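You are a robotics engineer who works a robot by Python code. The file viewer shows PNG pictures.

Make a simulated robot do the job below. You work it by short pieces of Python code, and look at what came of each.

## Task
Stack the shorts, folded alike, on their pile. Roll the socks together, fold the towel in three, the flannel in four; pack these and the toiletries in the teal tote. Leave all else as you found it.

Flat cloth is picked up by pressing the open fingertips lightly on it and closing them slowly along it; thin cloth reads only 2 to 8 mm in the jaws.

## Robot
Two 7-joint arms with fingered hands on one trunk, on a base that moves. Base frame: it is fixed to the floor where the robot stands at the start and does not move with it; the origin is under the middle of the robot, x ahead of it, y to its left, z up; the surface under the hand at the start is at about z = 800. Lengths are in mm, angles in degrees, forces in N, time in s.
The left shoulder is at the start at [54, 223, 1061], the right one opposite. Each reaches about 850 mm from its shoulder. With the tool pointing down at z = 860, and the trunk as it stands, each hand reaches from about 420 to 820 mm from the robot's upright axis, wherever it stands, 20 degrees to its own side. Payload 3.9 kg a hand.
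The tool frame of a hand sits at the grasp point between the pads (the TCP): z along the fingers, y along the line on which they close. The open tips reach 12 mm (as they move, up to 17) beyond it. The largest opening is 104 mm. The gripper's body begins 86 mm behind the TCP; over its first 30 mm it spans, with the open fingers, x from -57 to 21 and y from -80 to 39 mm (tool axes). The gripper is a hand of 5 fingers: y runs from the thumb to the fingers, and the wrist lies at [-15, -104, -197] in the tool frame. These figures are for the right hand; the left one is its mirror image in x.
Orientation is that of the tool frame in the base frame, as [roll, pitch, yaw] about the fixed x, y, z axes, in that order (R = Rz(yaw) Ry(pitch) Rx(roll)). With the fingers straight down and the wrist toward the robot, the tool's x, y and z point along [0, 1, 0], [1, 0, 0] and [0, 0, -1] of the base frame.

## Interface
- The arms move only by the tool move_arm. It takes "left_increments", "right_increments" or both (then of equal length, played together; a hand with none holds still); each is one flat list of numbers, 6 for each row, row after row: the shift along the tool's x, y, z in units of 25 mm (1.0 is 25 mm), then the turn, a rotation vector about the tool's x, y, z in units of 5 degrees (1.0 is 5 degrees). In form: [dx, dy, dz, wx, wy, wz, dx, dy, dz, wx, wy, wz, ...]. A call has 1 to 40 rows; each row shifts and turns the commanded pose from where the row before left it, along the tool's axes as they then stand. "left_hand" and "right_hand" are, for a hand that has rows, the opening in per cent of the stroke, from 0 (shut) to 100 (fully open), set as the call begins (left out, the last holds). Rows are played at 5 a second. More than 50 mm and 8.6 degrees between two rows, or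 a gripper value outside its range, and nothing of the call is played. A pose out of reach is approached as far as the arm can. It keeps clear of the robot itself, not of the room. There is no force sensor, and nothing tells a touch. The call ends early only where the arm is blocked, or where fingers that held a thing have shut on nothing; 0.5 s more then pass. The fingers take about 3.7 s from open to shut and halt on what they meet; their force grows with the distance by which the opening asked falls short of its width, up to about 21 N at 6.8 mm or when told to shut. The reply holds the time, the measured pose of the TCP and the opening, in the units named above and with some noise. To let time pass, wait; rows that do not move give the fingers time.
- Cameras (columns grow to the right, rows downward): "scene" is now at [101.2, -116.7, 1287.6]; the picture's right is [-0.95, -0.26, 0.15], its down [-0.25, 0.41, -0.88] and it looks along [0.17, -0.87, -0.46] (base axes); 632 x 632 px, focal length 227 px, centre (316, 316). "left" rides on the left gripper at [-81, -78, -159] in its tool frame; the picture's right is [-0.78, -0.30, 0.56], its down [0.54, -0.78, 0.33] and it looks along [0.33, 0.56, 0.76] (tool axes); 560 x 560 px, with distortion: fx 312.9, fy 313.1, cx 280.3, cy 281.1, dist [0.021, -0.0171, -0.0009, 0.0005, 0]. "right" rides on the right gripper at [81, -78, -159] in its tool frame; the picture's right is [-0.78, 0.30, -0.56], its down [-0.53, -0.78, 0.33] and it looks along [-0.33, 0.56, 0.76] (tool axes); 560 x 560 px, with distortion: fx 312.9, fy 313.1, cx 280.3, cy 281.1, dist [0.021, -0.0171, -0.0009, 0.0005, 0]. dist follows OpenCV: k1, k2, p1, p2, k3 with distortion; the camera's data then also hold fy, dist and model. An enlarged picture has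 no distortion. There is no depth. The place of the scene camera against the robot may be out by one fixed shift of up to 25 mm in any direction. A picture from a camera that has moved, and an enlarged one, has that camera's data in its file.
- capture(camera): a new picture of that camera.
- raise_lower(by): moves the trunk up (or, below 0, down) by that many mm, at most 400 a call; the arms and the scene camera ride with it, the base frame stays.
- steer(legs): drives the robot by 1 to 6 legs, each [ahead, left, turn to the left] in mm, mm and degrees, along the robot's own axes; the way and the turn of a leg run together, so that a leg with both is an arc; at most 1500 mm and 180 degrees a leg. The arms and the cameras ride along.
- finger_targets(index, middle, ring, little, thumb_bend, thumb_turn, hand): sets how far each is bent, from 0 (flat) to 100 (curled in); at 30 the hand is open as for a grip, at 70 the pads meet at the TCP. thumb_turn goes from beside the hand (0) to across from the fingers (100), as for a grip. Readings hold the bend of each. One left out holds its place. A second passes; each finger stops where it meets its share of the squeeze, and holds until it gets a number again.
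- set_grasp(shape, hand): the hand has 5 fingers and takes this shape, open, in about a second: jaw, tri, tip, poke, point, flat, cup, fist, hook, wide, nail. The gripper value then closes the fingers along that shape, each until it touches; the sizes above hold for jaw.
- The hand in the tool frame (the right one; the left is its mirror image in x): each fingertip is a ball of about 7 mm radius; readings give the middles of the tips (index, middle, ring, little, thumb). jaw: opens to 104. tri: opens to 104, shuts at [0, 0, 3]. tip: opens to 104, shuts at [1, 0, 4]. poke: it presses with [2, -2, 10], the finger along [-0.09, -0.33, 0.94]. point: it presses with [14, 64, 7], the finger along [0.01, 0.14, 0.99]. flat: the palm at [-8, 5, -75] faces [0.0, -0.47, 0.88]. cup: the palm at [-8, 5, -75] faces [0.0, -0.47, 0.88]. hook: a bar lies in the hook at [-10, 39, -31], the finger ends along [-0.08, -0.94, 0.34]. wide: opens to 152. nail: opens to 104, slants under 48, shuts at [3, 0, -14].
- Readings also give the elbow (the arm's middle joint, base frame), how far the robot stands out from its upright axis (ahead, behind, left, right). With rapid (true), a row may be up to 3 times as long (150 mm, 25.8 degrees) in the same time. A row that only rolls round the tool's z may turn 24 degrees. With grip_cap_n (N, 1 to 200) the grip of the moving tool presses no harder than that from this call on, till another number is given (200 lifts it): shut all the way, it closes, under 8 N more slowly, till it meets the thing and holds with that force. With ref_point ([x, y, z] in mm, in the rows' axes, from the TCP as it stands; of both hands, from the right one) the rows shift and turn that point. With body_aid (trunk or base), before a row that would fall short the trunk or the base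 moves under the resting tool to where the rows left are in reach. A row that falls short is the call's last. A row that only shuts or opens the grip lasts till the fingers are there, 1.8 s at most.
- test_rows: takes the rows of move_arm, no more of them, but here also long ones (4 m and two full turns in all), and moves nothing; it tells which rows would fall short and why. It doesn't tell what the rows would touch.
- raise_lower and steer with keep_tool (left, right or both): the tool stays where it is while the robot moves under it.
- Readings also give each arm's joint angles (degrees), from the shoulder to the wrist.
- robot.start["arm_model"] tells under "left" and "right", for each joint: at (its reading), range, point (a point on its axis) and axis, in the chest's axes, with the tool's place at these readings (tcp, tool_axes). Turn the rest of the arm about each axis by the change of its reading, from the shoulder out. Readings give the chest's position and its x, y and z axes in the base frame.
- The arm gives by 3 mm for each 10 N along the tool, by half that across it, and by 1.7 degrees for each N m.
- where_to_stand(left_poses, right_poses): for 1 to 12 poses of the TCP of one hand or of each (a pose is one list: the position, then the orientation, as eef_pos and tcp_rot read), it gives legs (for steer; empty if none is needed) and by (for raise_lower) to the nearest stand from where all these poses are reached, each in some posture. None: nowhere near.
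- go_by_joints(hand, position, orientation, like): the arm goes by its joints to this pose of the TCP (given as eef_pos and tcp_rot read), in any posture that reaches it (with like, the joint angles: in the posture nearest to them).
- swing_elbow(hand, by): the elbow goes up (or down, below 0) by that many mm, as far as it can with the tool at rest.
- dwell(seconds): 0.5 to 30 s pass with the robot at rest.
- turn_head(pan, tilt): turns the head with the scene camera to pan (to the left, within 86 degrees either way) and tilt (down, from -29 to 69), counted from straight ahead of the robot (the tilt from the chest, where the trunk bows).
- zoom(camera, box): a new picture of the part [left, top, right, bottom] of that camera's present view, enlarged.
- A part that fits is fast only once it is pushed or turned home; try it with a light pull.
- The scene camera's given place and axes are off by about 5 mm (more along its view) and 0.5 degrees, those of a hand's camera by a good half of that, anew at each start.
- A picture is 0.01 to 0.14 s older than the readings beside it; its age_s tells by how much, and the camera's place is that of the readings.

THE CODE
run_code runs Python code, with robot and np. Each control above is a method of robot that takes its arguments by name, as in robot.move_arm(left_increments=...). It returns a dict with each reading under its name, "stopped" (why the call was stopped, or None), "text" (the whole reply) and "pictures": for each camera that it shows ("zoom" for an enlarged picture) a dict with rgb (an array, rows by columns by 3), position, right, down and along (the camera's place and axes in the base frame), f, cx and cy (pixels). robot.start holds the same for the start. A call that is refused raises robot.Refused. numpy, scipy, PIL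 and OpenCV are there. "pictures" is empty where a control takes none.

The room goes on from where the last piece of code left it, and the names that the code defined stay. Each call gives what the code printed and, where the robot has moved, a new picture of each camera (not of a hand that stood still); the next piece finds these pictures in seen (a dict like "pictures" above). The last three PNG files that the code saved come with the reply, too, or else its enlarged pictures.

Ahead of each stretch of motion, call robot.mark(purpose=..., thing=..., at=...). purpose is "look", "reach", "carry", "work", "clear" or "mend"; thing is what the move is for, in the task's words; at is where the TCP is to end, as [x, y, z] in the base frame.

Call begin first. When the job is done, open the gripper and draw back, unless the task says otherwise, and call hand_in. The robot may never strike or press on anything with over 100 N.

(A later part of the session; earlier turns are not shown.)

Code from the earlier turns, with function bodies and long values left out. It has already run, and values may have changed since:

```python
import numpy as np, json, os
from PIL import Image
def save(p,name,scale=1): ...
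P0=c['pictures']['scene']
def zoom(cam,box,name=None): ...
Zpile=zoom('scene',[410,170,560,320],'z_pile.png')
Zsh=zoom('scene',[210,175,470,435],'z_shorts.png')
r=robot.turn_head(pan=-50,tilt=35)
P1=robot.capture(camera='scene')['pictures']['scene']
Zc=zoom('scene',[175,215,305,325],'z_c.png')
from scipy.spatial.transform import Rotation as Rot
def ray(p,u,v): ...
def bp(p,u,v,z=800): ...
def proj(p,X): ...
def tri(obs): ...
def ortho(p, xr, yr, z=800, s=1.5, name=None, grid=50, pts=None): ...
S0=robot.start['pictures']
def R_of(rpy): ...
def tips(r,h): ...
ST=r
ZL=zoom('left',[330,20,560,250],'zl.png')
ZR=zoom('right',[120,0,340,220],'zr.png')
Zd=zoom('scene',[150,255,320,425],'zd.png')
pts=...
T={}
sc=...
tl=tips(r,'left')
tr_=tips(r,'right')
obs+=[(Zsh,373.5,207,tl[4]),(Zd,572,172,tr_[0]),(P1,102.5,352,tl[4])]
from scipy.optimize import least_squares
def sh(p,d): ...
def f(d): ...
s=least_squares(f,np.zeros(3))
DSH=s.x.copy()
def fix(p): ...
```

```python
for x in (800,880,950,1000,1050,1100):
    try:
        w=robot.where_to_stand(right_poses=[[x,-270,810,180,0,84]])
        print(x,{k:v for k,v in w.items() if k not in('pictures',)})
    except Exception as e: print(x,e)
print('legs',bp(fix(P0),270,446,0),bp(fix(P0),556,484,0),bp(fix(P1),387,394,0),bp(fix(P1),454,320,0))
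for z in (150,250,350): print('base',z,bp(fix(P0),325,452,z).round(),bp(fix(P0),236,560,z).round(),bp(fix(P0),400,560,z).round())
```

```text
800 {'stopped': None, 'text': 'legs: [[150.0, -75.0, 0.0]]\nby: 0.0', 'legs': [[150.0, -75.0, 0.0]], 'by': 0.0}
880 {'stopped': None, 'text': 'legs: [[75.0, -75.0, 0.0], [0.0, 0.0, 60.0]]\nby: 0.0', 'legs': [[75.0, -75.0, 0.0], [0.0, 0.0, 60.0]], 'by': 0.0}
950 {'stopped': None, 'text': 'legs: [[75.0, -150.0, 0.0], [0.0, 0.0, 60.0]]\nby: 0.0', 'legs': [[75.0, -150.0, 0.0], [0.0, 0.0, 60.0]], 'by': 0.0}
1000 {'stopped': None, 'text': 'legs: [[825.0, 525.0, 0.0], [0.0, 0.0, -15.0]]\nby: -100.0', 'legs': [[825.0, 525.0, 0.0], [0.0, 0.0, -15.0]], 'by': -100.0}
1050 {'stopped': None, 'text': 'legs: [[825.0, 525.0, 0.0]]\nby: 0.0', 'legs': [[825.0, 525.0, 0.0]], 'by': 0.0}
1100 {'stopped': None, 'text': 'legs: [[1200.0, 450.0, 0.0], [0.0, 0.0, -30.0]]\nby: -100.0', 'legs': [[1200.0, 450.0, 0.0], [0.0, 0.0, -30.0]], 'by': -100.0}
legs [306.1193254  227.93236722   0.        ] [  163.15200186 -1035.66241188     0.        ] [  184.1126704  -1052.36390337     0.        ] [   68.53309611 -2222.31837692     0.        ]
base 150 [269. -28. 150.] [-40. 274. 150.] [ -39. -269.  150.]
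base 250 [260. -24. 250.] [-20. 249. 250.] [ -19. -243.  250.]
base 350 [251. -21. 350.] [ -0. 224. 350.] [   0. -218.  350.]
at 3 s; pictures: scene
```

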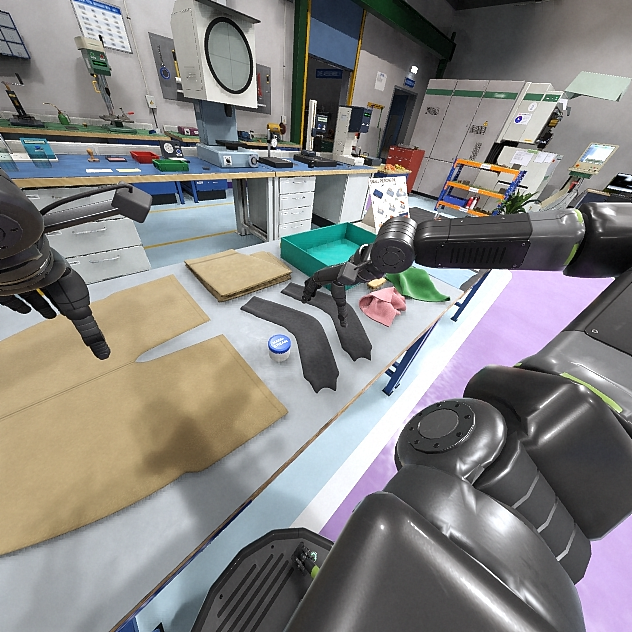

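```python
AM=robot.start['arm_model']
def Rz(a):
    a=np.radians(a);return np.array([[np.cos(a),-np.sin(a),0],[np.sin(a),np.cos(a),0],[0,0,1]])
def Rax(ax,deg): 
    ax=np.array(ax,float);return Rot.from_rotvec(ax/np.linalg.norm(ax)*np.radians(deg)).as_matrix()
def rod(a,t):
    K=np.array([[0,-a[2],a[1]],[a[2],0,-a[0]],[-a[1],a[0],0]]);return np.eye(3)+np.sin(t)*K+(1-np.cos(t))*K@K
ARM={h:dict(at=np.array(AM[h]['at']),rng=np.array(AM[h]['range']),P=np.array(AM[h]['point']),A=np.array([np.array(a)/np.linalg.norm(a) for a in AM[h]['axis']]),tcp=np.array(AM[h]['tcp']),R=np.array(AM[h]['tool_axes']).T) for h in ('left','right')}
def fkc(h,q):
    m=ARM[h];R=np.eye(3);t=np.zeros(3);Ps=[];As=[]
    for i in range(7):
        Ps.append(R@m['P'][i]+t);As.append(R@m['A'][i])
        Ri=rod(m['A'][i],np.radians(q[i]-m['at'][i]));ti=m['P'][i]-Ri@m['P'][i]
        t=R@ti+t;R=R@Ri
    return R@m['tcp']+t,R@m['R'],np.array(Ps),np.array(As)
def chest(r): return np.array(r['chest position']),np.array(r['chest axes']).T
def chest_at(x,y,hd,dz=0,r=None):
    c,Rc=CH0
    return Rz(hd)@(c-[1.7,0.7,0])+[x,y,dz],Rz(hd)@Rc
CH0=chest(robot.start)
def ik(h,p,R,ch,q0,margin=4,it=60):
    c,Rc=ch;pc=Rc.T@(np.array(p,float)-c);Rt=Rc.T@R
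    q=np.array(q0,float);lo=ARM[h]['rng'][:,0]+margin;hi=ARM[h]['rng'][:,1]-margin
    q=np.clip(q,lo,hi)
    for k in range(it):
        t,Rq,Ps,As=fkc(h,q)
        e=np.concatenate([pc-t,200*Rot.from_matrix(Rt@Rq.T).as_rotvec()])
        if np.linalg.norm(e)<0.3:break
        J=np.concatenate([np.cross(As,t-Ps),200*As],1).T
        free=np.ones(7,bool)
        for _ in range(3):
            Jf=J*free
            dq=np.degrees(Jf.T@np.linalg.solve(Jf@Jf.T+100*np.eye(6),e))
            b=((q<=lo+1e-6)&(dq<0))|((q>=hi-1e-6)&(dq>0))
            if not (b&free).any():break
            free&=~b
        dq*=min(1,15/max(1e-9,np.abs(dq).max()))
        q=np.clip(q+dq,lo,hi)
    return q,np.linalg.norm(e),Rc@Ps[3]+c
rng_=np.random.default_rng(0)
def ikany(h,p,R,ch,n=8):
    best=None
    seeds=[ARM['left']['at'],ARM['right']['at'],[60,60,-60,100,70,-50,50],[30,40,-30,100,60,-50,0]]
    for i in range(n):
        q0=seeds[i] if i<len(seeds) else rng_.uniform(ARM[h]['rng'][:,0],ARM[h]['rng'][:,1])
        q,e,el=ik(h,p,R,ch,q0)
        if best is None or e<best[1]:best=(q,e,el)
        if e<1:break
    return best
RD=np.array([[0,1,0],[1,0,0],[0,0,-1.]]).T
def TR(yaw=0,fwd=0,side=0):
    # tool down, closing line heading 'yaw'; fwd: fingers point ahead (about closing-normal); side: tips lean toward left of the closing line
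    return Rz(yaw)@Rax([0,1,0],-fwd)@Rax([1,0,0],side)@RD
print(fkc('left',ARM['left']['at'])[0], CH0[1]@fkc('left',ARM['left']['at'])[0]+CH0[0])
for h in ('left','right'):
    t,R,Ps,As=fkc(h,np.zeros(7));print(h,t.round(),Ps.round(),As.round(2),R.round(2))
```

```text
[485. -60.  22.] [ 498.0812  -62.2007 1012.729 ]
left [   5.  209. -850.] [[  39.  156.    0.]
 [  39.  225.    0.]
 [  39.  225.  -98.]
 [  59.  225. -328.]
 [  40.  224. -424.]
 [  40.  224. -630.]
 [  40.  224. -685.]] [[-0. -1.  0.]
 [ 1. -0.  0.]
 [-0.  0.  1.]
 [-0. -1.  0.]
 [-0.  0.  1.]
 [-0. -1.  0.]
 [-0.  0.  1.]] [[ 0.   0.8 -0.6]
 [ 1.  -0.  -0. ]
 [-0.  -0.6 -0.8]]
right [   5. -208. -849.] [[  39. -151.    1.]
 [  39. -221.    1.]
 [  39. -221.  -97.]
 [  59. -222. -327.]
 [  39. -222. -423.]
 [  40. -222. -629.]
 [  40. -222. -684.]] [[-0. -1.  0.]
 [-1.  0. -0.]
 [ 0. -0. -1.]
 [-0. -1.  0.]
 [ 0. -0. -1.]
 [-0. -1.  0.]
 [ 0. -0. -1.]] [[ 0.   0.8 -0.6]
 [ 1.  -0.  -0. ]
 [-0.  -0.6 -0.8]]
at 3 s; pictures: none, as the robot has not moved
```

```python
import time
t0=time.time()
def reachmap(h,R,dz=0,z=810):
    ch=chest_at(0,0,0,dz)
    ys=np.arange(300,-701,-100) if h=='right' else np.arange(700,-301,-100)
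    print('     '+' '.join('%4d'%y for y in ys))
    for x in range(850,199,-50):
        print('%4d '%x+' '.join('   #' if ikany(h,[x,y,z],R,ch,3)[1]<1 else '   .' for y in ys))
for yaw in (0,60):
  for dz in (0,150):
    print('right yaw',yaw,'dz',dz);reachmap('right',TR(yaw),dz)
print(time.time()-t0)
```

```text
right yaw 0 dz 0
      300  200  100    0 -100 -200 -300 -400 -500 -600 -700
 850    .    .    .    .    .    .    .    .    .    .    .
 800    .    .    .    .    .    .    .    .    .    .    .
 750    .    .    .    #    #    #    #    #    .    .    .
 700    .    .    #    #    #    #    #    #    #    .    .
 650    .    .    #    #    #    #    #    #    #    #    .
 600    .    .    #    #    #    #    #    #    #    #    .
 550    .    #    #    #    #    #    #    #    #    #    #
 500    .    #    #    #    #    #    #    #    #    #    #
 450    .    #    #    #    #    #    #    #    #    #    #
 400    .    #    #    #    #    .    #    #    #    #    #
 350    .    #    #    #    .    .    .    #    #    #    #
 300    .    .    #    #    .    .    .    .    #    #    #
 250    .    .    #    .    .    .    .    .    #    #    #
 200    .    .    .    .    .    .    .    .    #    #    #
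right yaw 0 dz 150
      300  200  100    0 -100 -200 -300 -400 -500 -600 -700
 850    .    .    .    .    .    .    .    .    .    .    .
 800    .    .    .    .    .    .    .    .    .    .    .
 750    .    .    .    .    .    #    .    .    .    .    .
 700    .    .    .    #    #    #    #    #    .    .    .
 650    .    .    #    #    #    #    #    #    #    .    .
 600    .    .    #    #    #    #    #    #    #    #    .
 550    .    .    #    #    #    #    #    #    #    #    .
 500    .    #    #    #    #    #    #    #    #    #    .
 450    .    #    #    #    #    #    #    #    #    #    #
 400    .    #    #    #    #    #    #    #    #    #    #
 350    .    #    #    #    #    #    #    #    #    #    #
 300    .    #    #    #    #    .    #    #    #    #    #
 250    .    #    #    #    .    .    .    #    #    #    #
 200    .    #    #    #    .    .    .    #    #    #    #
right yaw 60 dz 0
      300  200  100    0 -100 -200 -300 -400 -500 -600 -700
 850    .    .    .    .    .    .    .    .    .    .    .
 800    .    .    .    .    .    .    .    .    .    .    .
 750    .    .    .    .    .    .    .    .    .    .    .
 700    .    .    .    #    #    #    .    .    .    .    .
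 650    .    .    #    #    #    #    #    #    .    .    .
 600    .    #    #    #    #    #    #    #    .    .    .
 550    .    #    #    #    #    #    #    #    #    .    .
 500    .    #    #    #    #    #    #    #    #    #    .
 450    .    #    #    #    #    #    #    #    #    #    .
 400    #    #    #    #    #    #    #    #    #    #    .
 350    #    #    #    #    #    #    #    #    #    #    #
 300    .    #    #    .    .    .    #    #    #    #    #
 250    .    #    #    .    .    .    .    #    #    #    #
 200    .    #    #    .    .    .    .    #    #    #    #
right yaw 60 dz 150
      300  200  100    0 -100 -200 -300 -400 -500 -600 -700
 850    .    .    .    .    .    .    .    .    .    .    .
 800    .    .    .    .    .    .    .    .    .    .    .
 750    .    .    .    .    .    .    .    .    .    .    .
 700    .    .    .    .    .    .    .    .    .    .    .
 650    .    .    .    #    #    #    #    .    .    .    .
 600    .    .    #    #    #    #    #    #    .    .    .
 550    .    #    #    #    #    #    #    #    #    .    .
 500    .    #    #    #    #    #    #    #    #    .    .
 450    .    #    #    #    #    #    #    #    #    #    .
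 400    .    #    #    #    #    #    #    #    #    #    .
 350    #    #    #    #    #    #    #    #    #    #    .
 300    #    #    #    #    #    #    #    #    #    #    .
 250    #    #    #    #    #    #    #    #    #    #    #
 200    .    #    #    #    .    .    #    #    #    #    .
14.204050540924072
at 3 s; pictures: none, as the robot has not moved
```

```python
def ok(h,p,R,ch,n=3):
    q,e,el=ikany(h,p,R,ch,n);return e<1
for drag in (0,200):
  near=np.array([645-drag,-75,810]);far=np.array([865-drag,-98,810])
  for hd in (0,15,30,45):
    for bx,by in ((110,-150),(100,-250),(90,-350),(80,-450),(0,-250),(0,-350)):
        ch=chest_at(bx,by,hd,0)
        L=[y for y in (24,44,64,84) if ok('left',near,TR(y),ch)]
        Rr=[y for y in (44,64,84) if ok('right',far,TR(y),ch)]
        if L and Rr: print(drag,hd,bx,by,L,Rr)
```

```text
0 15 110 -150 [24, 44, 64, 84] [44]
0 30 110 -150 [24] [44, 64, 84]
0 30 100 -250 [24, 44, 64] [44, 64]
0 45 90 -350 [24] [44, 64]
200 0 110 -150 [24, 44] [44, 64, 84]
200 0 0 -250 [24, 44, 64, 84] [44]
200 15 110 -150 [24, 44, 64] [44, 64, 84]
200 15 100 -250 [24, 44, 64] [44, 64, 84]
200 15 90 -350 [24, 44, 64, 84] [44, 64, 84]
200 15 0 -250 [24, 44, 64, 84] [44, 64, 84]
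200 15 0 -350 [24, 44, 64, 84] [44]
200 30 110 -150 [24, 44, 64, 84] [44, 64, 84]
200 30 100 -250 [24, 44, 64, 84] [44, 64, 84]
200 30 90 -350 [24, 44, 64, 84] [44, 64, 84]
200 30 80 -450 [24, 44, 64, 84] [44, 64, 84]
200 30 0 -250 [24, 44, 64, 84] [44, 64, 84]
200 30 0 -350 [24, 44, 64, 84] [44, 64, 84]
200 45 110 -150 [24] [44, 64, 84]
200 45 100 -250 [24, 44, 64, 84] [44, 64, 84]
200 45 90 -350 [24, 44, 64, 84] [44, 64, 84]
200 45 80 -450 [24, 44, 64, 84] [44, 64, 84]
200 45 0 -250 [24, 44] [44, 64, 84]
200 45 0 -350 [24, 44, 64, 84] [44, 64, 84]
at 3 s; pictures: none, as the robot has not moved
```

```python
from scipy.interpolate import PchipInterpolator
from scipy.spatial.transform import Slerp
CMD={}
LOG=[]
def upd(r):
    global ST
    if 'left_eef_pos' in r: ST=r
    for h in ('left','right'):
        if h+'_fingertips' in r: LOG.append((h,r[h+'_shape'],r[h+'_opening'],r[h+'_fingertips'],r[h+'_bend']))
    return r
def pose(h,r=None):
    r=r or ST;return np.array(r[h+'_eef_pos'],float),R_of(r[h+'_tcp_rot'])
def sync(*hs):
    for h in hs or ('left','right'): CMD[h]=pose(h)
def rpy(R): return Rot.from_matrix(R).as_euler('xyz',degrees=True)
def show(r=None):
    r=r or ST
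    print('t',r['time'],'stopped:',r['stopped'],'base',r['robot x, y, heading'])
    for h in ('left','right'):
        e=(pose(h,r)[0]-CMD[h][0]).round(1) if h in CMD else None
        print(' ',h,r[h+'_eef_pos'],r[h+'_tcp_rot'],'open',r[h+'_opening'],'err',e,'q',np.round(r[h+'_joint angles']).astype(int).tolist())
def dense(start,wps,N=60):
    P=np.array([start[0]]+[np.array(w[0],float) for w in wps]);Rs=[start[1]]
    for w in wps: Rs.append(w[1] if len(w)>1 and w[1] is not None else Rs[-1])
    return P,Rot.from_matrix(np.array(Rs))
def plan(paths,v=36,w=6.5,ease=True,n=None,linear=False):
    # paths: {hand:[(p,R),...]} all the same length; returns {hand:[(p,R) per row]}
    D={h:dense(CMD[h],paths[h]) for h in paths}
    K=len(next(iter(paths.values())))
    seg=np.zeros(K)
    for h,(P,Rs) in D.items():
        for i in range(K):
            seg[i]=max(seg[i],np.linalg.norm(P[i+1]-P[i])/v,np.degrees((Rs[i].inv()*Rs[i+1]).magnitude())/w,1e-3)
    t=np.concatenate([[0],np.cumsum(seg)]);Tt=t[-1]
    if n is None: n=max(1,int(np.ceil(Tt+(1.5 if ease else 0)-1e-6)))
    while True:
        sp=np.ones(n)
        if ease and n>=4: sp[0]=sp[-1]=0.35;sp[1]=sp[-2]=0.8
        u=np.cumsum(sp)/sp.sum()*Tt;u[-1]=Tt;u=np.clip(u,0,Tt)
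        out={};good=True
        for h,(P,Rs) in D.items():
            f=PchipInterpolator(t,P) if (K>1 and not linear) else (lambda x,P=P:np.stack([np.interp(x,t,P[:,j]) for j in range(3)],-1))
            pp=f(u);rr=Slerp(t,Rs)(u)
            out[h]=[(pp[i],rr[i].as_matrix()) for i in range(n)]
            rw=np.array(rows(CMD[h],out[h])).reshape(-1,6)
            if (np.linalg.norm(rw[:,:3],axis=1)*25>49).any() or (np.linalg.norm(rw[:,3:],axis=1)*5>8.4).any(): good=False
        if good: return out
        n+=1
def rows(start,seq):
    p,R=start;o=[]
    for q,S in seq:
        o+=list(R.T@(q-p)/25)+list(np.degrees(Rot.from_matrix(R.T@S).as_rotvec())/5);p,R=q,S
    return [float(x) for x in o]
def play(seq,lh=None,rh=None,quiet=False,**kw):
    n=len(next(iter(seq.values())))
    for a in range(0,n,40):
        args=dict(kw)
        for h in seq: args[h+'_increments']=rows(CMD[h],seq[h][a:a+40])
        if a==0:
            if lh is not None: args['left_hand']=float(lh)
            if rh is not None: args['right_hand']=float(rh)
        r=upd(robot.move_arm(**args))
        for h in seq: CMD[h]=seq[h][a:a+40][-1]
        if r['stopped']:
            print('STOPPED',r['stopped']);show();sync(*seq.keys());return r
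    if not quiet: show()
    return r
def test(seq):
    n=len(next(iter(seq.values())))
    st=max(1,int(np.ceil(n/40)))
    idx=list(range(st-1,n,st))
    if idx[-1]!=n-1: idx[-1]=n-1
    r=robot.test_rows(**{h+'_increments':rows(CMD[h],[seq[h][i] for i in idx]) for h in seq})
    print('TEST',n,r['text']);return r
def go(left=None,right=None,lh=None,rh=None,v=36,w=6.5,n=None,ease=True,dry=False,linear=False,**kw):
    paths={}
    if left is not None: paths['left']=left
    if right is not None: paths['right']=right
    seq=plan(paths,v,w,ease,n,linear)
    if dry: return test(seq)
    return play(seq,lh,rh,**kw)
def steer(legs,**kw):
    r=upd(robot.steer(legs=[[float(x) for x in l] for l in legs],**kw));sync();show();return r
def drive_to(x,y,hd,**kw):
    bx,by,bh=ST['robot x, y, heading']
    d=Rz(-bh)@np.array([x-bx,y-by,0]);th=np.radians(hd-bh)
    if abs(th)>1e-3:  # arc: undo the turning of the way
        A=np.array([[np.sin(th),-(1-np.cos(th))],[1-np.cos(th),np.sin(th)]])/th
        d=np.linalg.solve(A,d[:2])
    return steer([[d[0],d[1],hd-bh]],**kw)
def scene(name=None,scale=1):
    p=fix(robot.capture(camera='scene')['pictures']['scene'])
    if name: save(p,name,scale)
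    return p
def zs(box,name=None): return fix(zoom('scene',box,name))
def cam(h,name=None):
    p=robot.capture(camera=h)['pictures'][h]
    if name: save(p,name)
    return p
def zoom_at(camname,X,half,name=None):
    p=scene() if camname=='scene' else cam(camname)
    u,v=proj(p,np.array(X,float));W=p['rgb'].shape[0]
    u=np.clip(u,half,W-half);v=np.clip(v,half,W-half)
    z=zoom(camname,[u-half,v-half,u+half,v+half],name)
    return fix(z) if camname=='scene' else z
def mark(purpose,thing,at): robot.mark(purpose=purpose,thing=thing,at=[float(round(x,1)) for x in at])
def head(pan,tilt): return upd(robot.turn_head(pan=pan,tilt=tilt))
upd(r);sync()
mark('reach','shorts',[330,-200,815])
r=upd(robot.raise_lower(by=100));sync();show()
print(r['chest position'],r['chest axes'],r['trunk travel left (down, up)'])
drive_to(-220,20,-6)
head(0,40)
```

```text
t 5.3 stopped: None base [1.7, 0.7, 0.1]
  left [499.1, -64.7, 1111.1] [-179.8, 0.3, 90.0] open 103.6 err [0. 0. 0.] q [90, 2, -61, 88, 47, -110, 68]
  right [363.8, -432.9, 1025.1] [179.9, 0.0, 90.0] open 103.6 err [0. 0. 0.] q [37, 113, -36, 125, 88, -46, 28]
[-16.4, -2.9, 1168.4] [[0.999, 0.0002, -0.0445], [0.0, 1.0, 0.0025], [0.0445, -0.0025, 0.999]] [-284.0, 108.0]
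t 7.5 stopped: None base [-214.1, 17.2, -5.5]
  left [271.8, -95.0, 1112.2] [-179.8, 0.2, 84.3] open 103.6 err [0. 0. 0.] q [90, 2, -61, 88, 47, -110, 68]
  right [101.1, -448.5, 1026.1] [179.9, 0.0, 84.3] open 103.6 err [0. 0. 0.] q [37, 113, -36, 125, 89, -46, 28]
at 9 s; pictures: scene, right, left
```

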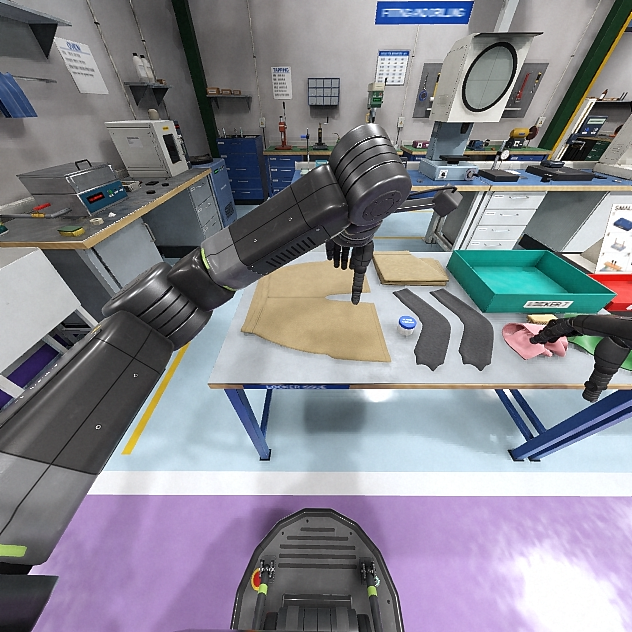

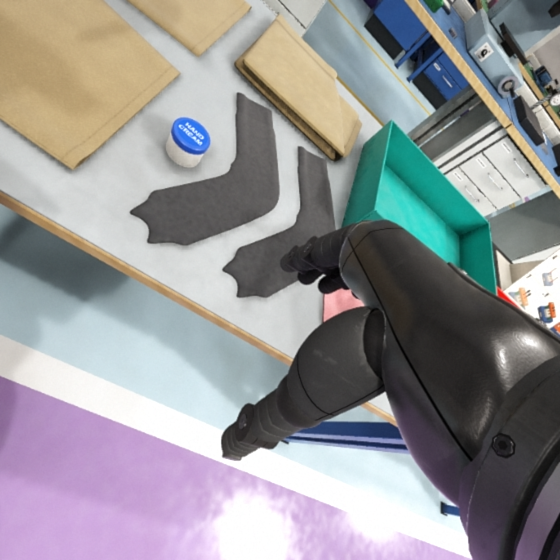

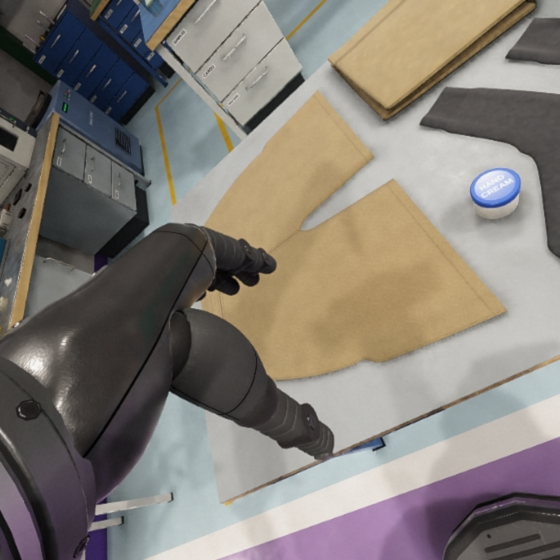

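```python
Z2=zs([440,220,632,412],'a.png')
Z3=zs([230,240,400,410],'b.png')
ortho([Z3],(200,700),(-350,300),z=803,s=1.6,name='c.png')
ZL2=cam('left');ZR2=cam('right')
print(bp(ZL2,507,312,803),bp(ZR2,73,169,803),bp(ZL2,368,359,803))
```

```text
[ 282.75462293 -247.03772778  803.        ] [ 286.18845756 -246.32742423  803.        ] [327.21003141 -66.51681788 803.        ]
at 9 s; pictures: a.png, b.png, c.png
```

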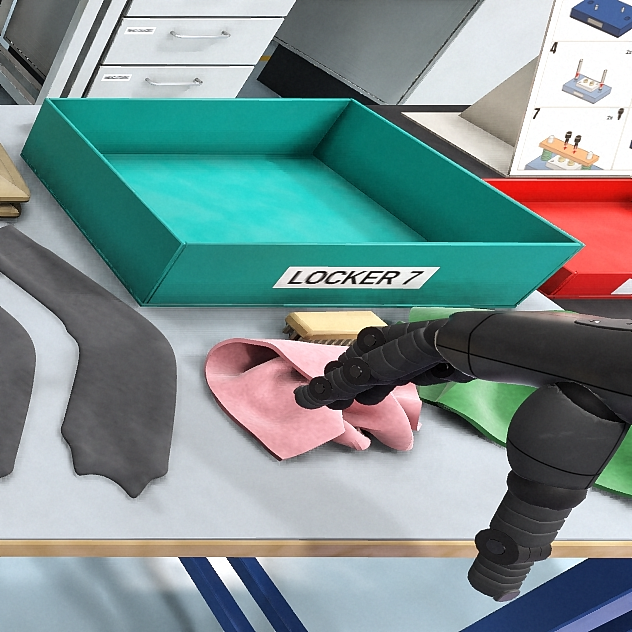

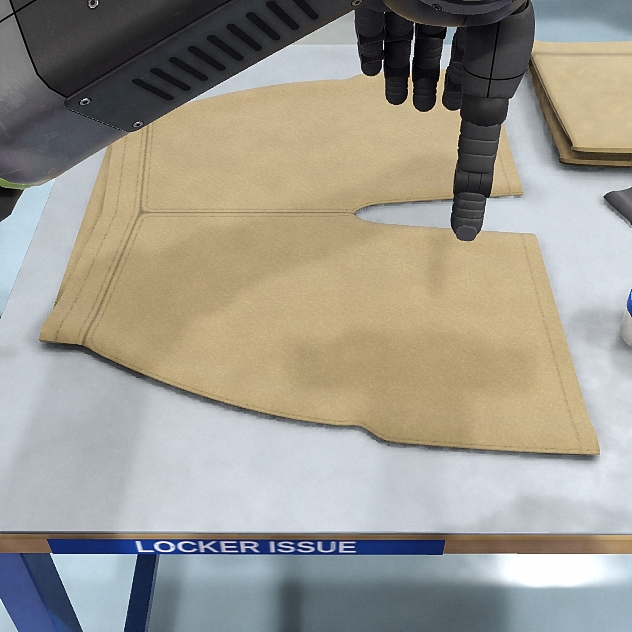

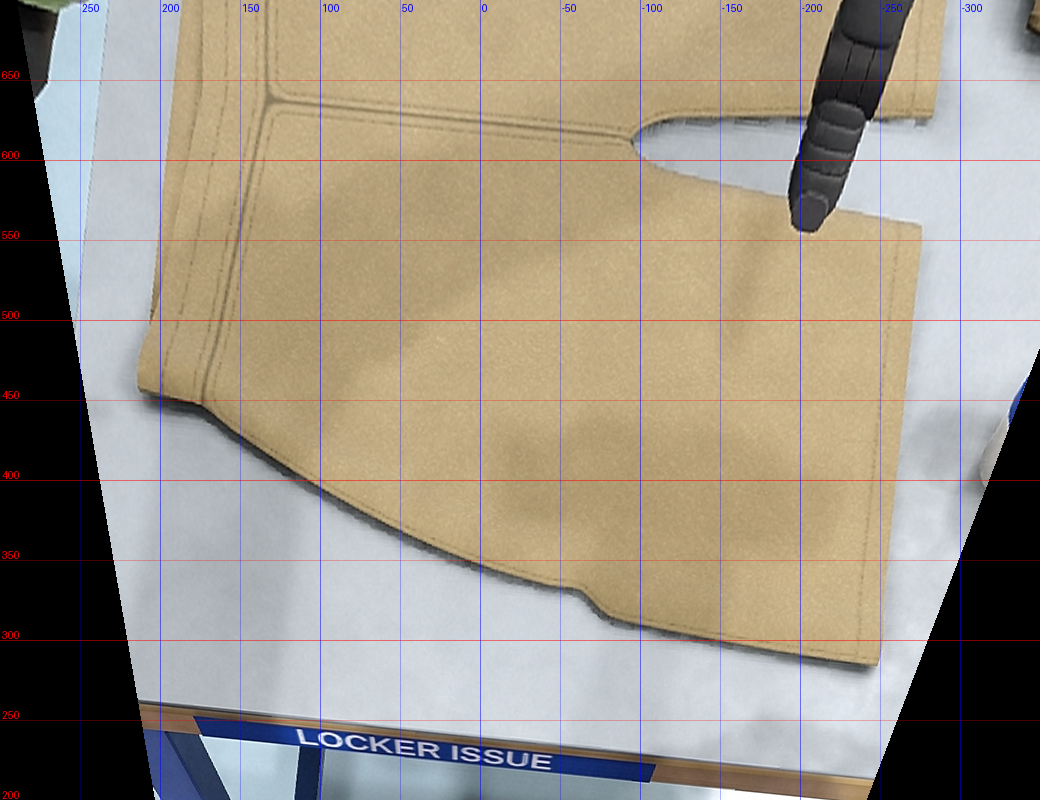

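```python
gL=np.array([466,147,0.]);gR=np.array([327,-198,0.])
Z=np.array([0,0,1.])
R0=TR(-6)
pl=[(gL+[-40,-30,930],R0),(gL+850*Z,R0)];pr=[(gR+[-30,-40,920],R0),(gR+850*Z,R0)]
t=go(pl,pr,dry=True)
```

```text
TEST 13 every row is in reach
left fingertips at the last pose, as now bent (base frame): [[524.0, 136.0, 847.0], [526.0, 153.0, 846.0], [529.0, 170.0, 850.0], [528.0, 185.0, 869.0], [408.0, 154.0, 848.0]]
right fingertips at the last pose, as now bent (base frame): [[386.0, -197.0, 848.0], [385.0, -214.0, 847.0], [383.0, -231.0, 851.0], [380.0, -246.0, 870.0], [269.0, -191.0, 849.0]]
at 9 s; pictures: scene
```

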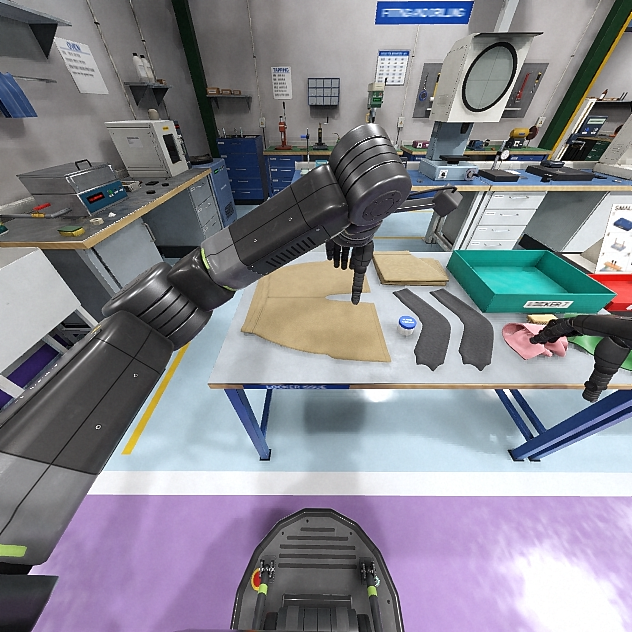

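```python
mark('reach','shorts',gR+815*Z)
pl=[(gL+[-40,-30,930],R0),(gL+835*Z,R0)];pr=[(gR+[-30,-40,920],R0),(gR+835*Z,R0)]
r=go(pl,pr,lh=44,rh=44)
print(r['text'])
print(tips(r,'left').round(1),tips(r,'right').round(1))
```

```text
t 13.1 stopped: None base [-214.1, 17.2, -5.5]
  left [467.0, 148.4, 835.7] [-179.8, 0.2, 84.1] open 46.2 err [1.  1.4 0.7] q [70, 28, -72, 64, 46, -57, 40]
  right [328.5, -196.3, 836.5] [180.0, 0.0, 84.3] open 45.8 err [1.5 1.7 1.5] q [47, 29, -47, 95, 25, -78, 44]
time: 13.1
left_eef_pos: [467.0, 148.4, 835.7]
left_tcp_rot: [-179.8, 0.2, 84.1]
left_opening: 46.2
left_shape: jaw
left_bend: [52.0, 52.0, 52.0, 53.0, 52.0, 100.0]
left_fingertips: [[-5.8, 29.2, 3.5], [11.2, 30.3, 4.1], [27.3, 29.9, -0.1], [42.1, 32.2, -13.9], [-0.6, -31.5, 2.7]]
left_joint angles: [69.7, 28.5, -72.2, 64.2, 46.5, -56.9, 40.4]
left_elbow: [117.0, 349.0, 1058.0]
right_eef_pos: [328.5, -196.3, 836.5]
right_tcp_rot: [180.0, 0.0, 84.3]
right_opening: 45.8
right_shape: jaw
right_bend: [52.0, 52.0, 52.0, 52.0, 52.0, 100.0]
right_fingertips: [[6.3, 30.5, 4.2], [-10.6, 29.8, 4.8], [-26.8, 31.2, 0.3], [-42.6, 31.8, -11.7], [-0.2, -30.6, 3.3]]
right_joint angles: [46.6, 29.3, -47.1, 94.7, 25.3, -78.4, 43.7]
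right_elbow: [-18.0, -374.0, 967.0]
left joints allow a turn about the tool's z of: [60.0, -70.0]
right joints allow a turn about the tool's z of: [70.0, -130.0]
trunk travel left (down, up): [-283.0, 108.0]
robot x, y, heading: [-214.1, 17.2, -5.5]
stands out: [730.0, 380.0, 440.0, 450.0]
chest position: [-231.4, 19.9, 1168.7]
chest axes: [[0.994, -0.0991, -0.0456], [0.0992, 0.9951, -0.0001], [0.0454, -0.0045, 0.999]]
head pan, tilt: [0.0, 40.1]
[[495.4 139.6 832.1]
 [498.3 156.4 831.5]
 [499.5 172.5 835.6]
 [503.4 187.  849.3]
 [435.6 151.  833.1]] [[ 359.5 -193.1  832.3]
 [ 357.1 -209.8  831.7]
 [ 356.9 -226.1  836.2]
 [ 355.9 -241.8  848.2]
 [ 298.  -193.5  833.2]]
at 13 s; pictures: scene, right, left
```

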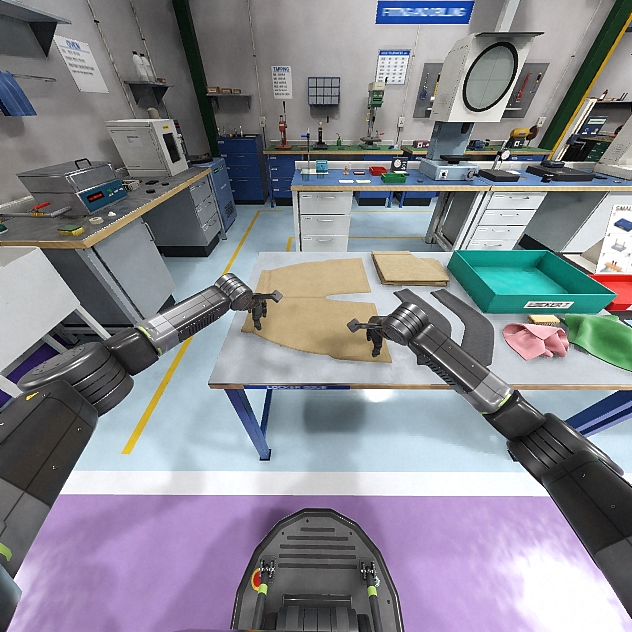

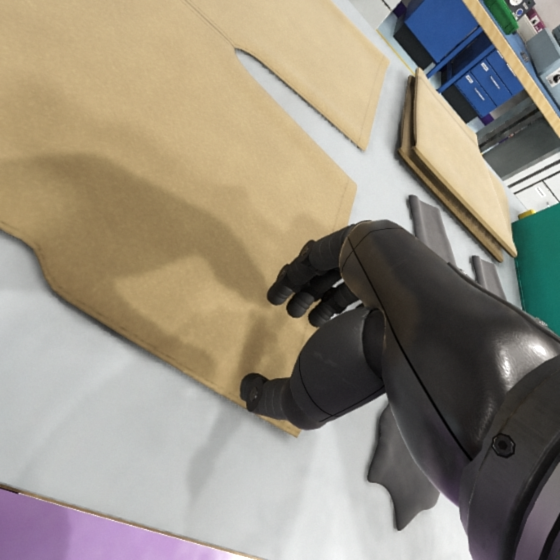

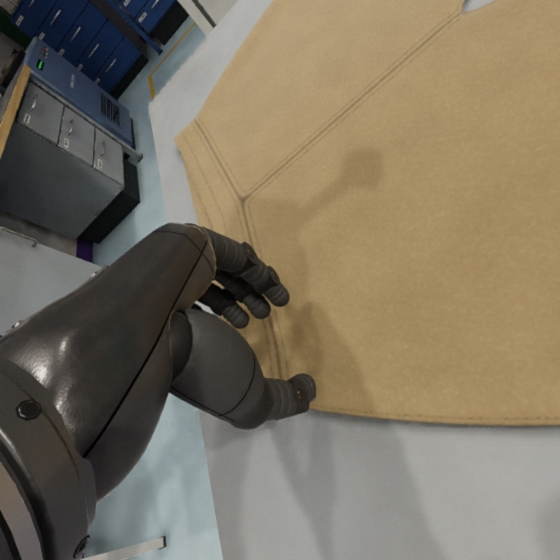

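```python
L3=cam('left');R3=cam('right')
for h,p in (('left',L3),('right',R3)):
    t,R=pose(h);print(h,(R.T@(p['position']-t)).round(1))
print(tri([(R3,299,436),(ZR2,73,169),(ZL2,507,312)]),tri([(R3,357,184),(ZR,90,330),(ZL,499,496)]),tri([(R3,235,48),(L3,462,12),(S0['left'],359,279)]))
a=ortho(L3,(380,560),(60,240),z=803,s=3,grid=20,pts=tips(ST,'left'))
b=ortho(R3,(240,420),(-290,-110),z=803,s=3,grid=20,pts=tips(ST,'right'))
def side(ims,name):
    W=sum(i.width for i in ims);H=max(i.height for i in ims);o=Image.new('RGB',(W,H));x=0
    for i in ims:o.paste(i,(x,0));x+=i.width
    o.save(name)
side([a,b],'a.png')
Z4=zs([492,270,632,410],'b.png')
```

```text
left [ -81.6  -78.  -158.9]
right [  80.8  -78.3 -159.7]
(array([ 283.5, -247.2,  807.3]), array([1.8, 0.4, 1.8])) (array([ 564.3, -272.2,  802.8]), array([0.8, 0.6, 0.2])) (array([619.5, -88.8, 800.3]), array([1.6, 0.4, 1.7]))
at 13 s; pictures: a.png, b.png
```

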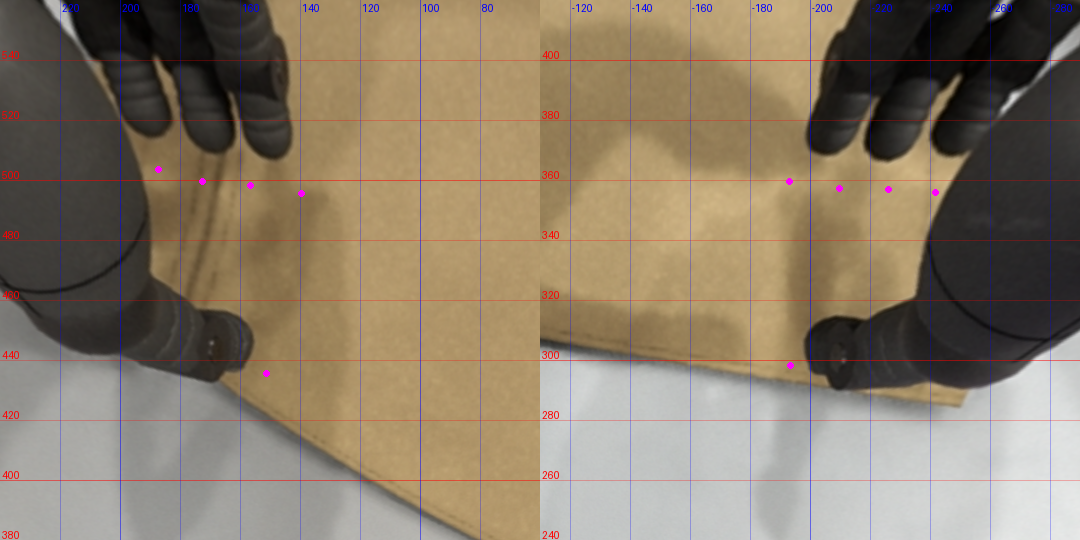

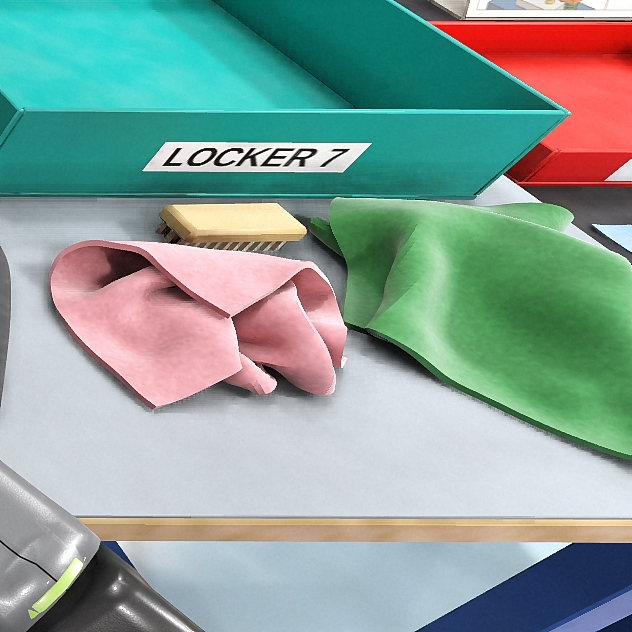

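```python
gL=np.array([463,146,0.]);gR=np.array([326,-199,0.])
r=go([(gL+810*Z,R0)],[(gR+810*Z,R0)],v=10)
for h in ('left','right'): print(r[h+'_fingertips'],r[h+'_bend'],tips(r,h)[:,2].round(1))
```

```text
t 14.7 stopped: None base [-214.1, 17.2, -5.5]
  left [464.3, 147.8, 813.7] [179.9, 0.2, 84.1] open 45.8 err [1.3 1.8 3.7] q [68, 28, -72, 63, 45, -54, 41]
  right [327.0, -197.5, 813.5] [179.6, -0.1, 84.2] open 45.8 err [1.  1.5 3.5] q [44, 29, -48, 93, 24, -75, 44]
[[-5.8, 29.2, 3.5], [11.2, 30.3, 4.1], [27.3, 29.9, -0.1], [42.1, 32.2, -13.9], [-0.6, -31.5, 2.7]] [52.0, 53.0, 52.0, 53.0, 52.0, 100.0] [810.3 809.6 813.8 827.5 810.9]
[[6.3, 30.5, 4.2], [-10.6, 29.8, 4.8], [-26.8, 31.2, 0.3], [-42.6, 31.8, -11.7], [-0.2, -30.6, 3.3]] [52.0, 52.0, 52.0, 52.0, 52.0, 100.0] [809.5 808.9 813.4 825.3 810. ]
at 15 s; pictures: scene, right, left
```

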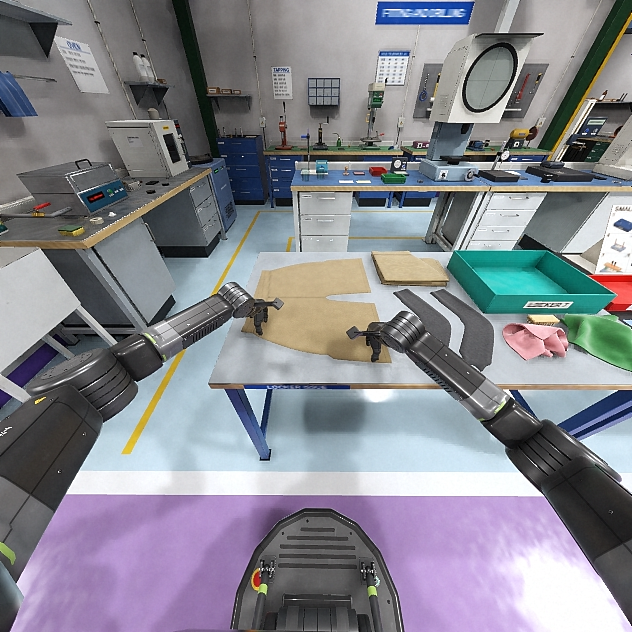

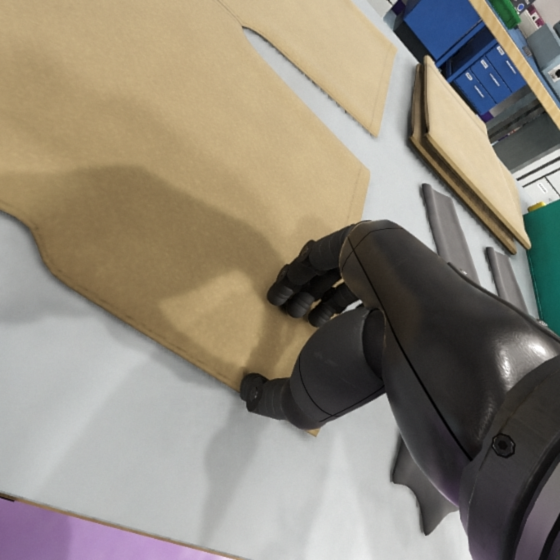

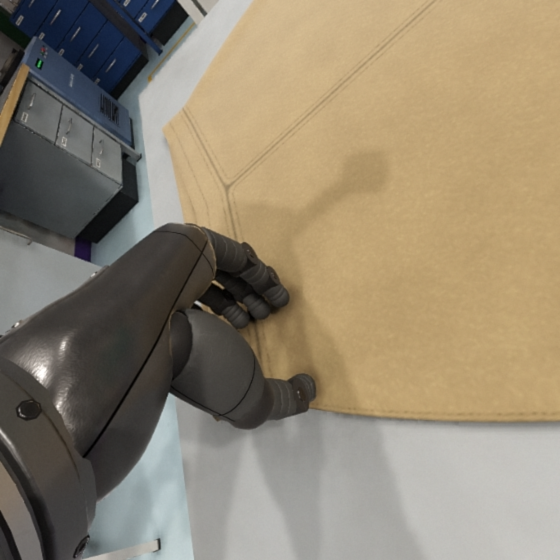

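```python
R1=TR(-6,1)
r=go([(gL+810*Z,R1)],[(gR+810*Z,R1)],n=9,lh=0,rh=0)
for h in ('left','right'): print(r[h+'_fingertips'],r[h+'_bend'],tips(r,h)[:,2].round(1))
def handzoom(name='a.png',hs=('left','right'),half=110):
    ims=[]
    for h in hs:
        z=zoom_at(h,pose(h)[0],half);ims.append(Image.fromarray(z['rgb'].astype(np.uint8)))
    side(ims,name)
handzoom()
```

```text
t 18.9 stopped: None base [-214.1, 17.2, -5.5]
  left [463.9, 145.6, 814.9] [178.7, 0.2, 83.9] open 0.0 err [ 0.9 -0.4  4.9] q [67, 28, -72, 64, 43, -54, 42]
  right [327.8, -197.5, 814.8] [178.8, 0.0, 84.2] open 0.0 err [1.8 1.5 4.8] q [44, 29, -48, 93, 23, -75, 44]
[[-5.7, 6.2, 5.0], [10.0, 6.0, 3.9], [28.7, 1.6, -0.2], [42.3, 1.9, -11.7], [-1.1, -10.7, 3.8]] [67.0, 70.0, 71.0, 72.0, 70.0, 100.0] [810.1 811.1 815.  826.5 810.9]
[[10.1, 5.3, 4.2], [-11.0, 7.4, 5.1], [-28.4, -0.2, 0.2], [-43.2, 1.8, -11.9], [-1.4, -5.8, 3.3]] [70.0, 69.0, 72.0, 71.0, 70.0, 100.0] [810.7 809.9 814.6 826.7 811.4]
at 19 s; pictures: scene, right, left, a.png
```

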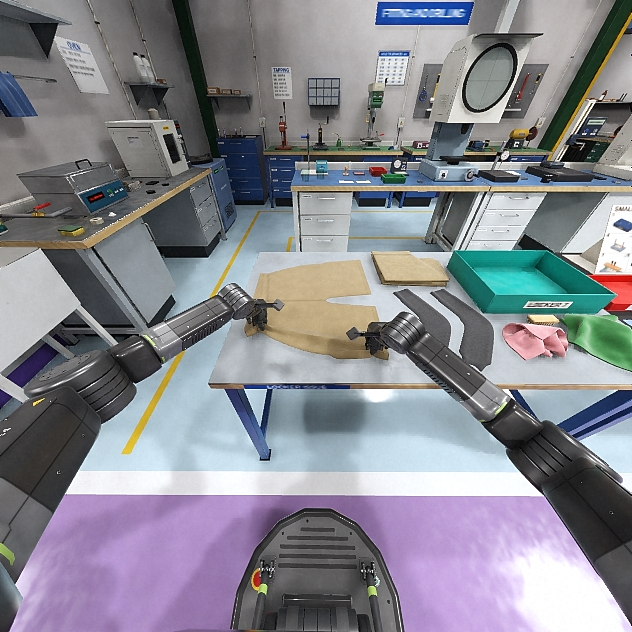

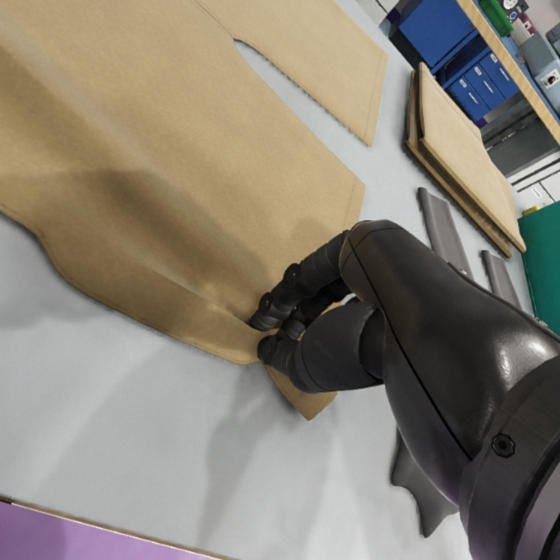

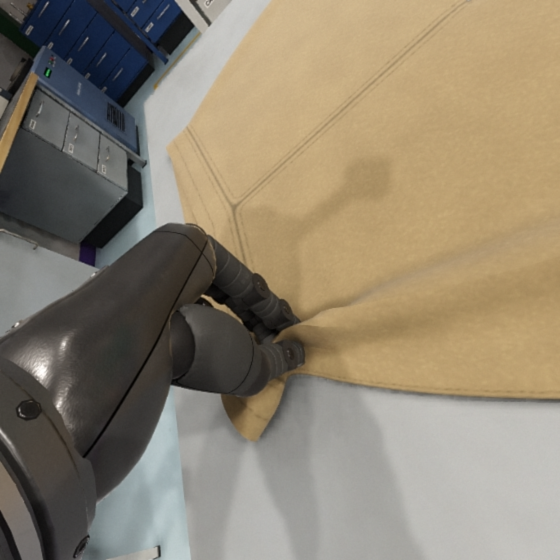

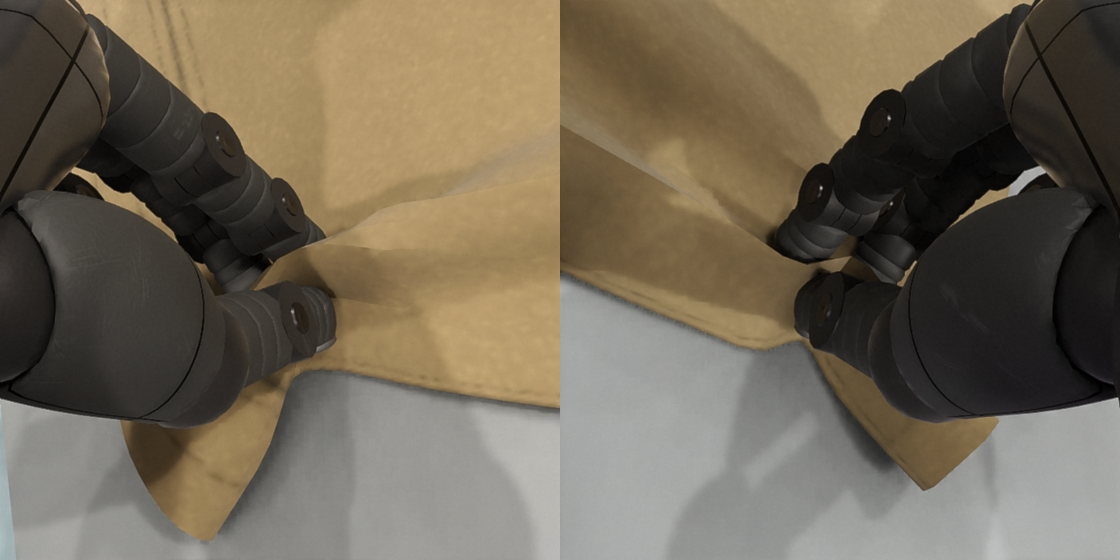

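```python
U=Rz(-6)@np.array([1,0,0.]);V=Rz(-6)@np.array([0,1,0.])
mark('work','shorts',gR-90*U+850*Z)
r=go([(gL-10*U+835*Z,R1),(gL-90*U+850*Z,R1)],[(gR-10*U+835*Z,R1),(gR-90*U+850*Z,R1)],v=16)
Zs=zs([220,230,420,430],'a.png')
ortho([Zs,],(150,950),(-400,300),z=803,s=1.2,name='b.png')
```

```text
t 21.1 stopped: None base [-214.1, 17.2, -5.5]
  left [374.6, 157.0, 850.1] [179.1, -0.2, 84.0] open 0.0 err [1.1 1.6 0.1] q [65, 42, -73, 94, 39, -66, 55]
  right [238.3, -188.9, 851.0] [179.1, -0.1, 84.1] open 0.0 err [1.8 0.7 1. ] q [38, 37, -46, 117, 23, -87, 52]
at 21 s; pictures: scene, right, left, a.png, b.png
```

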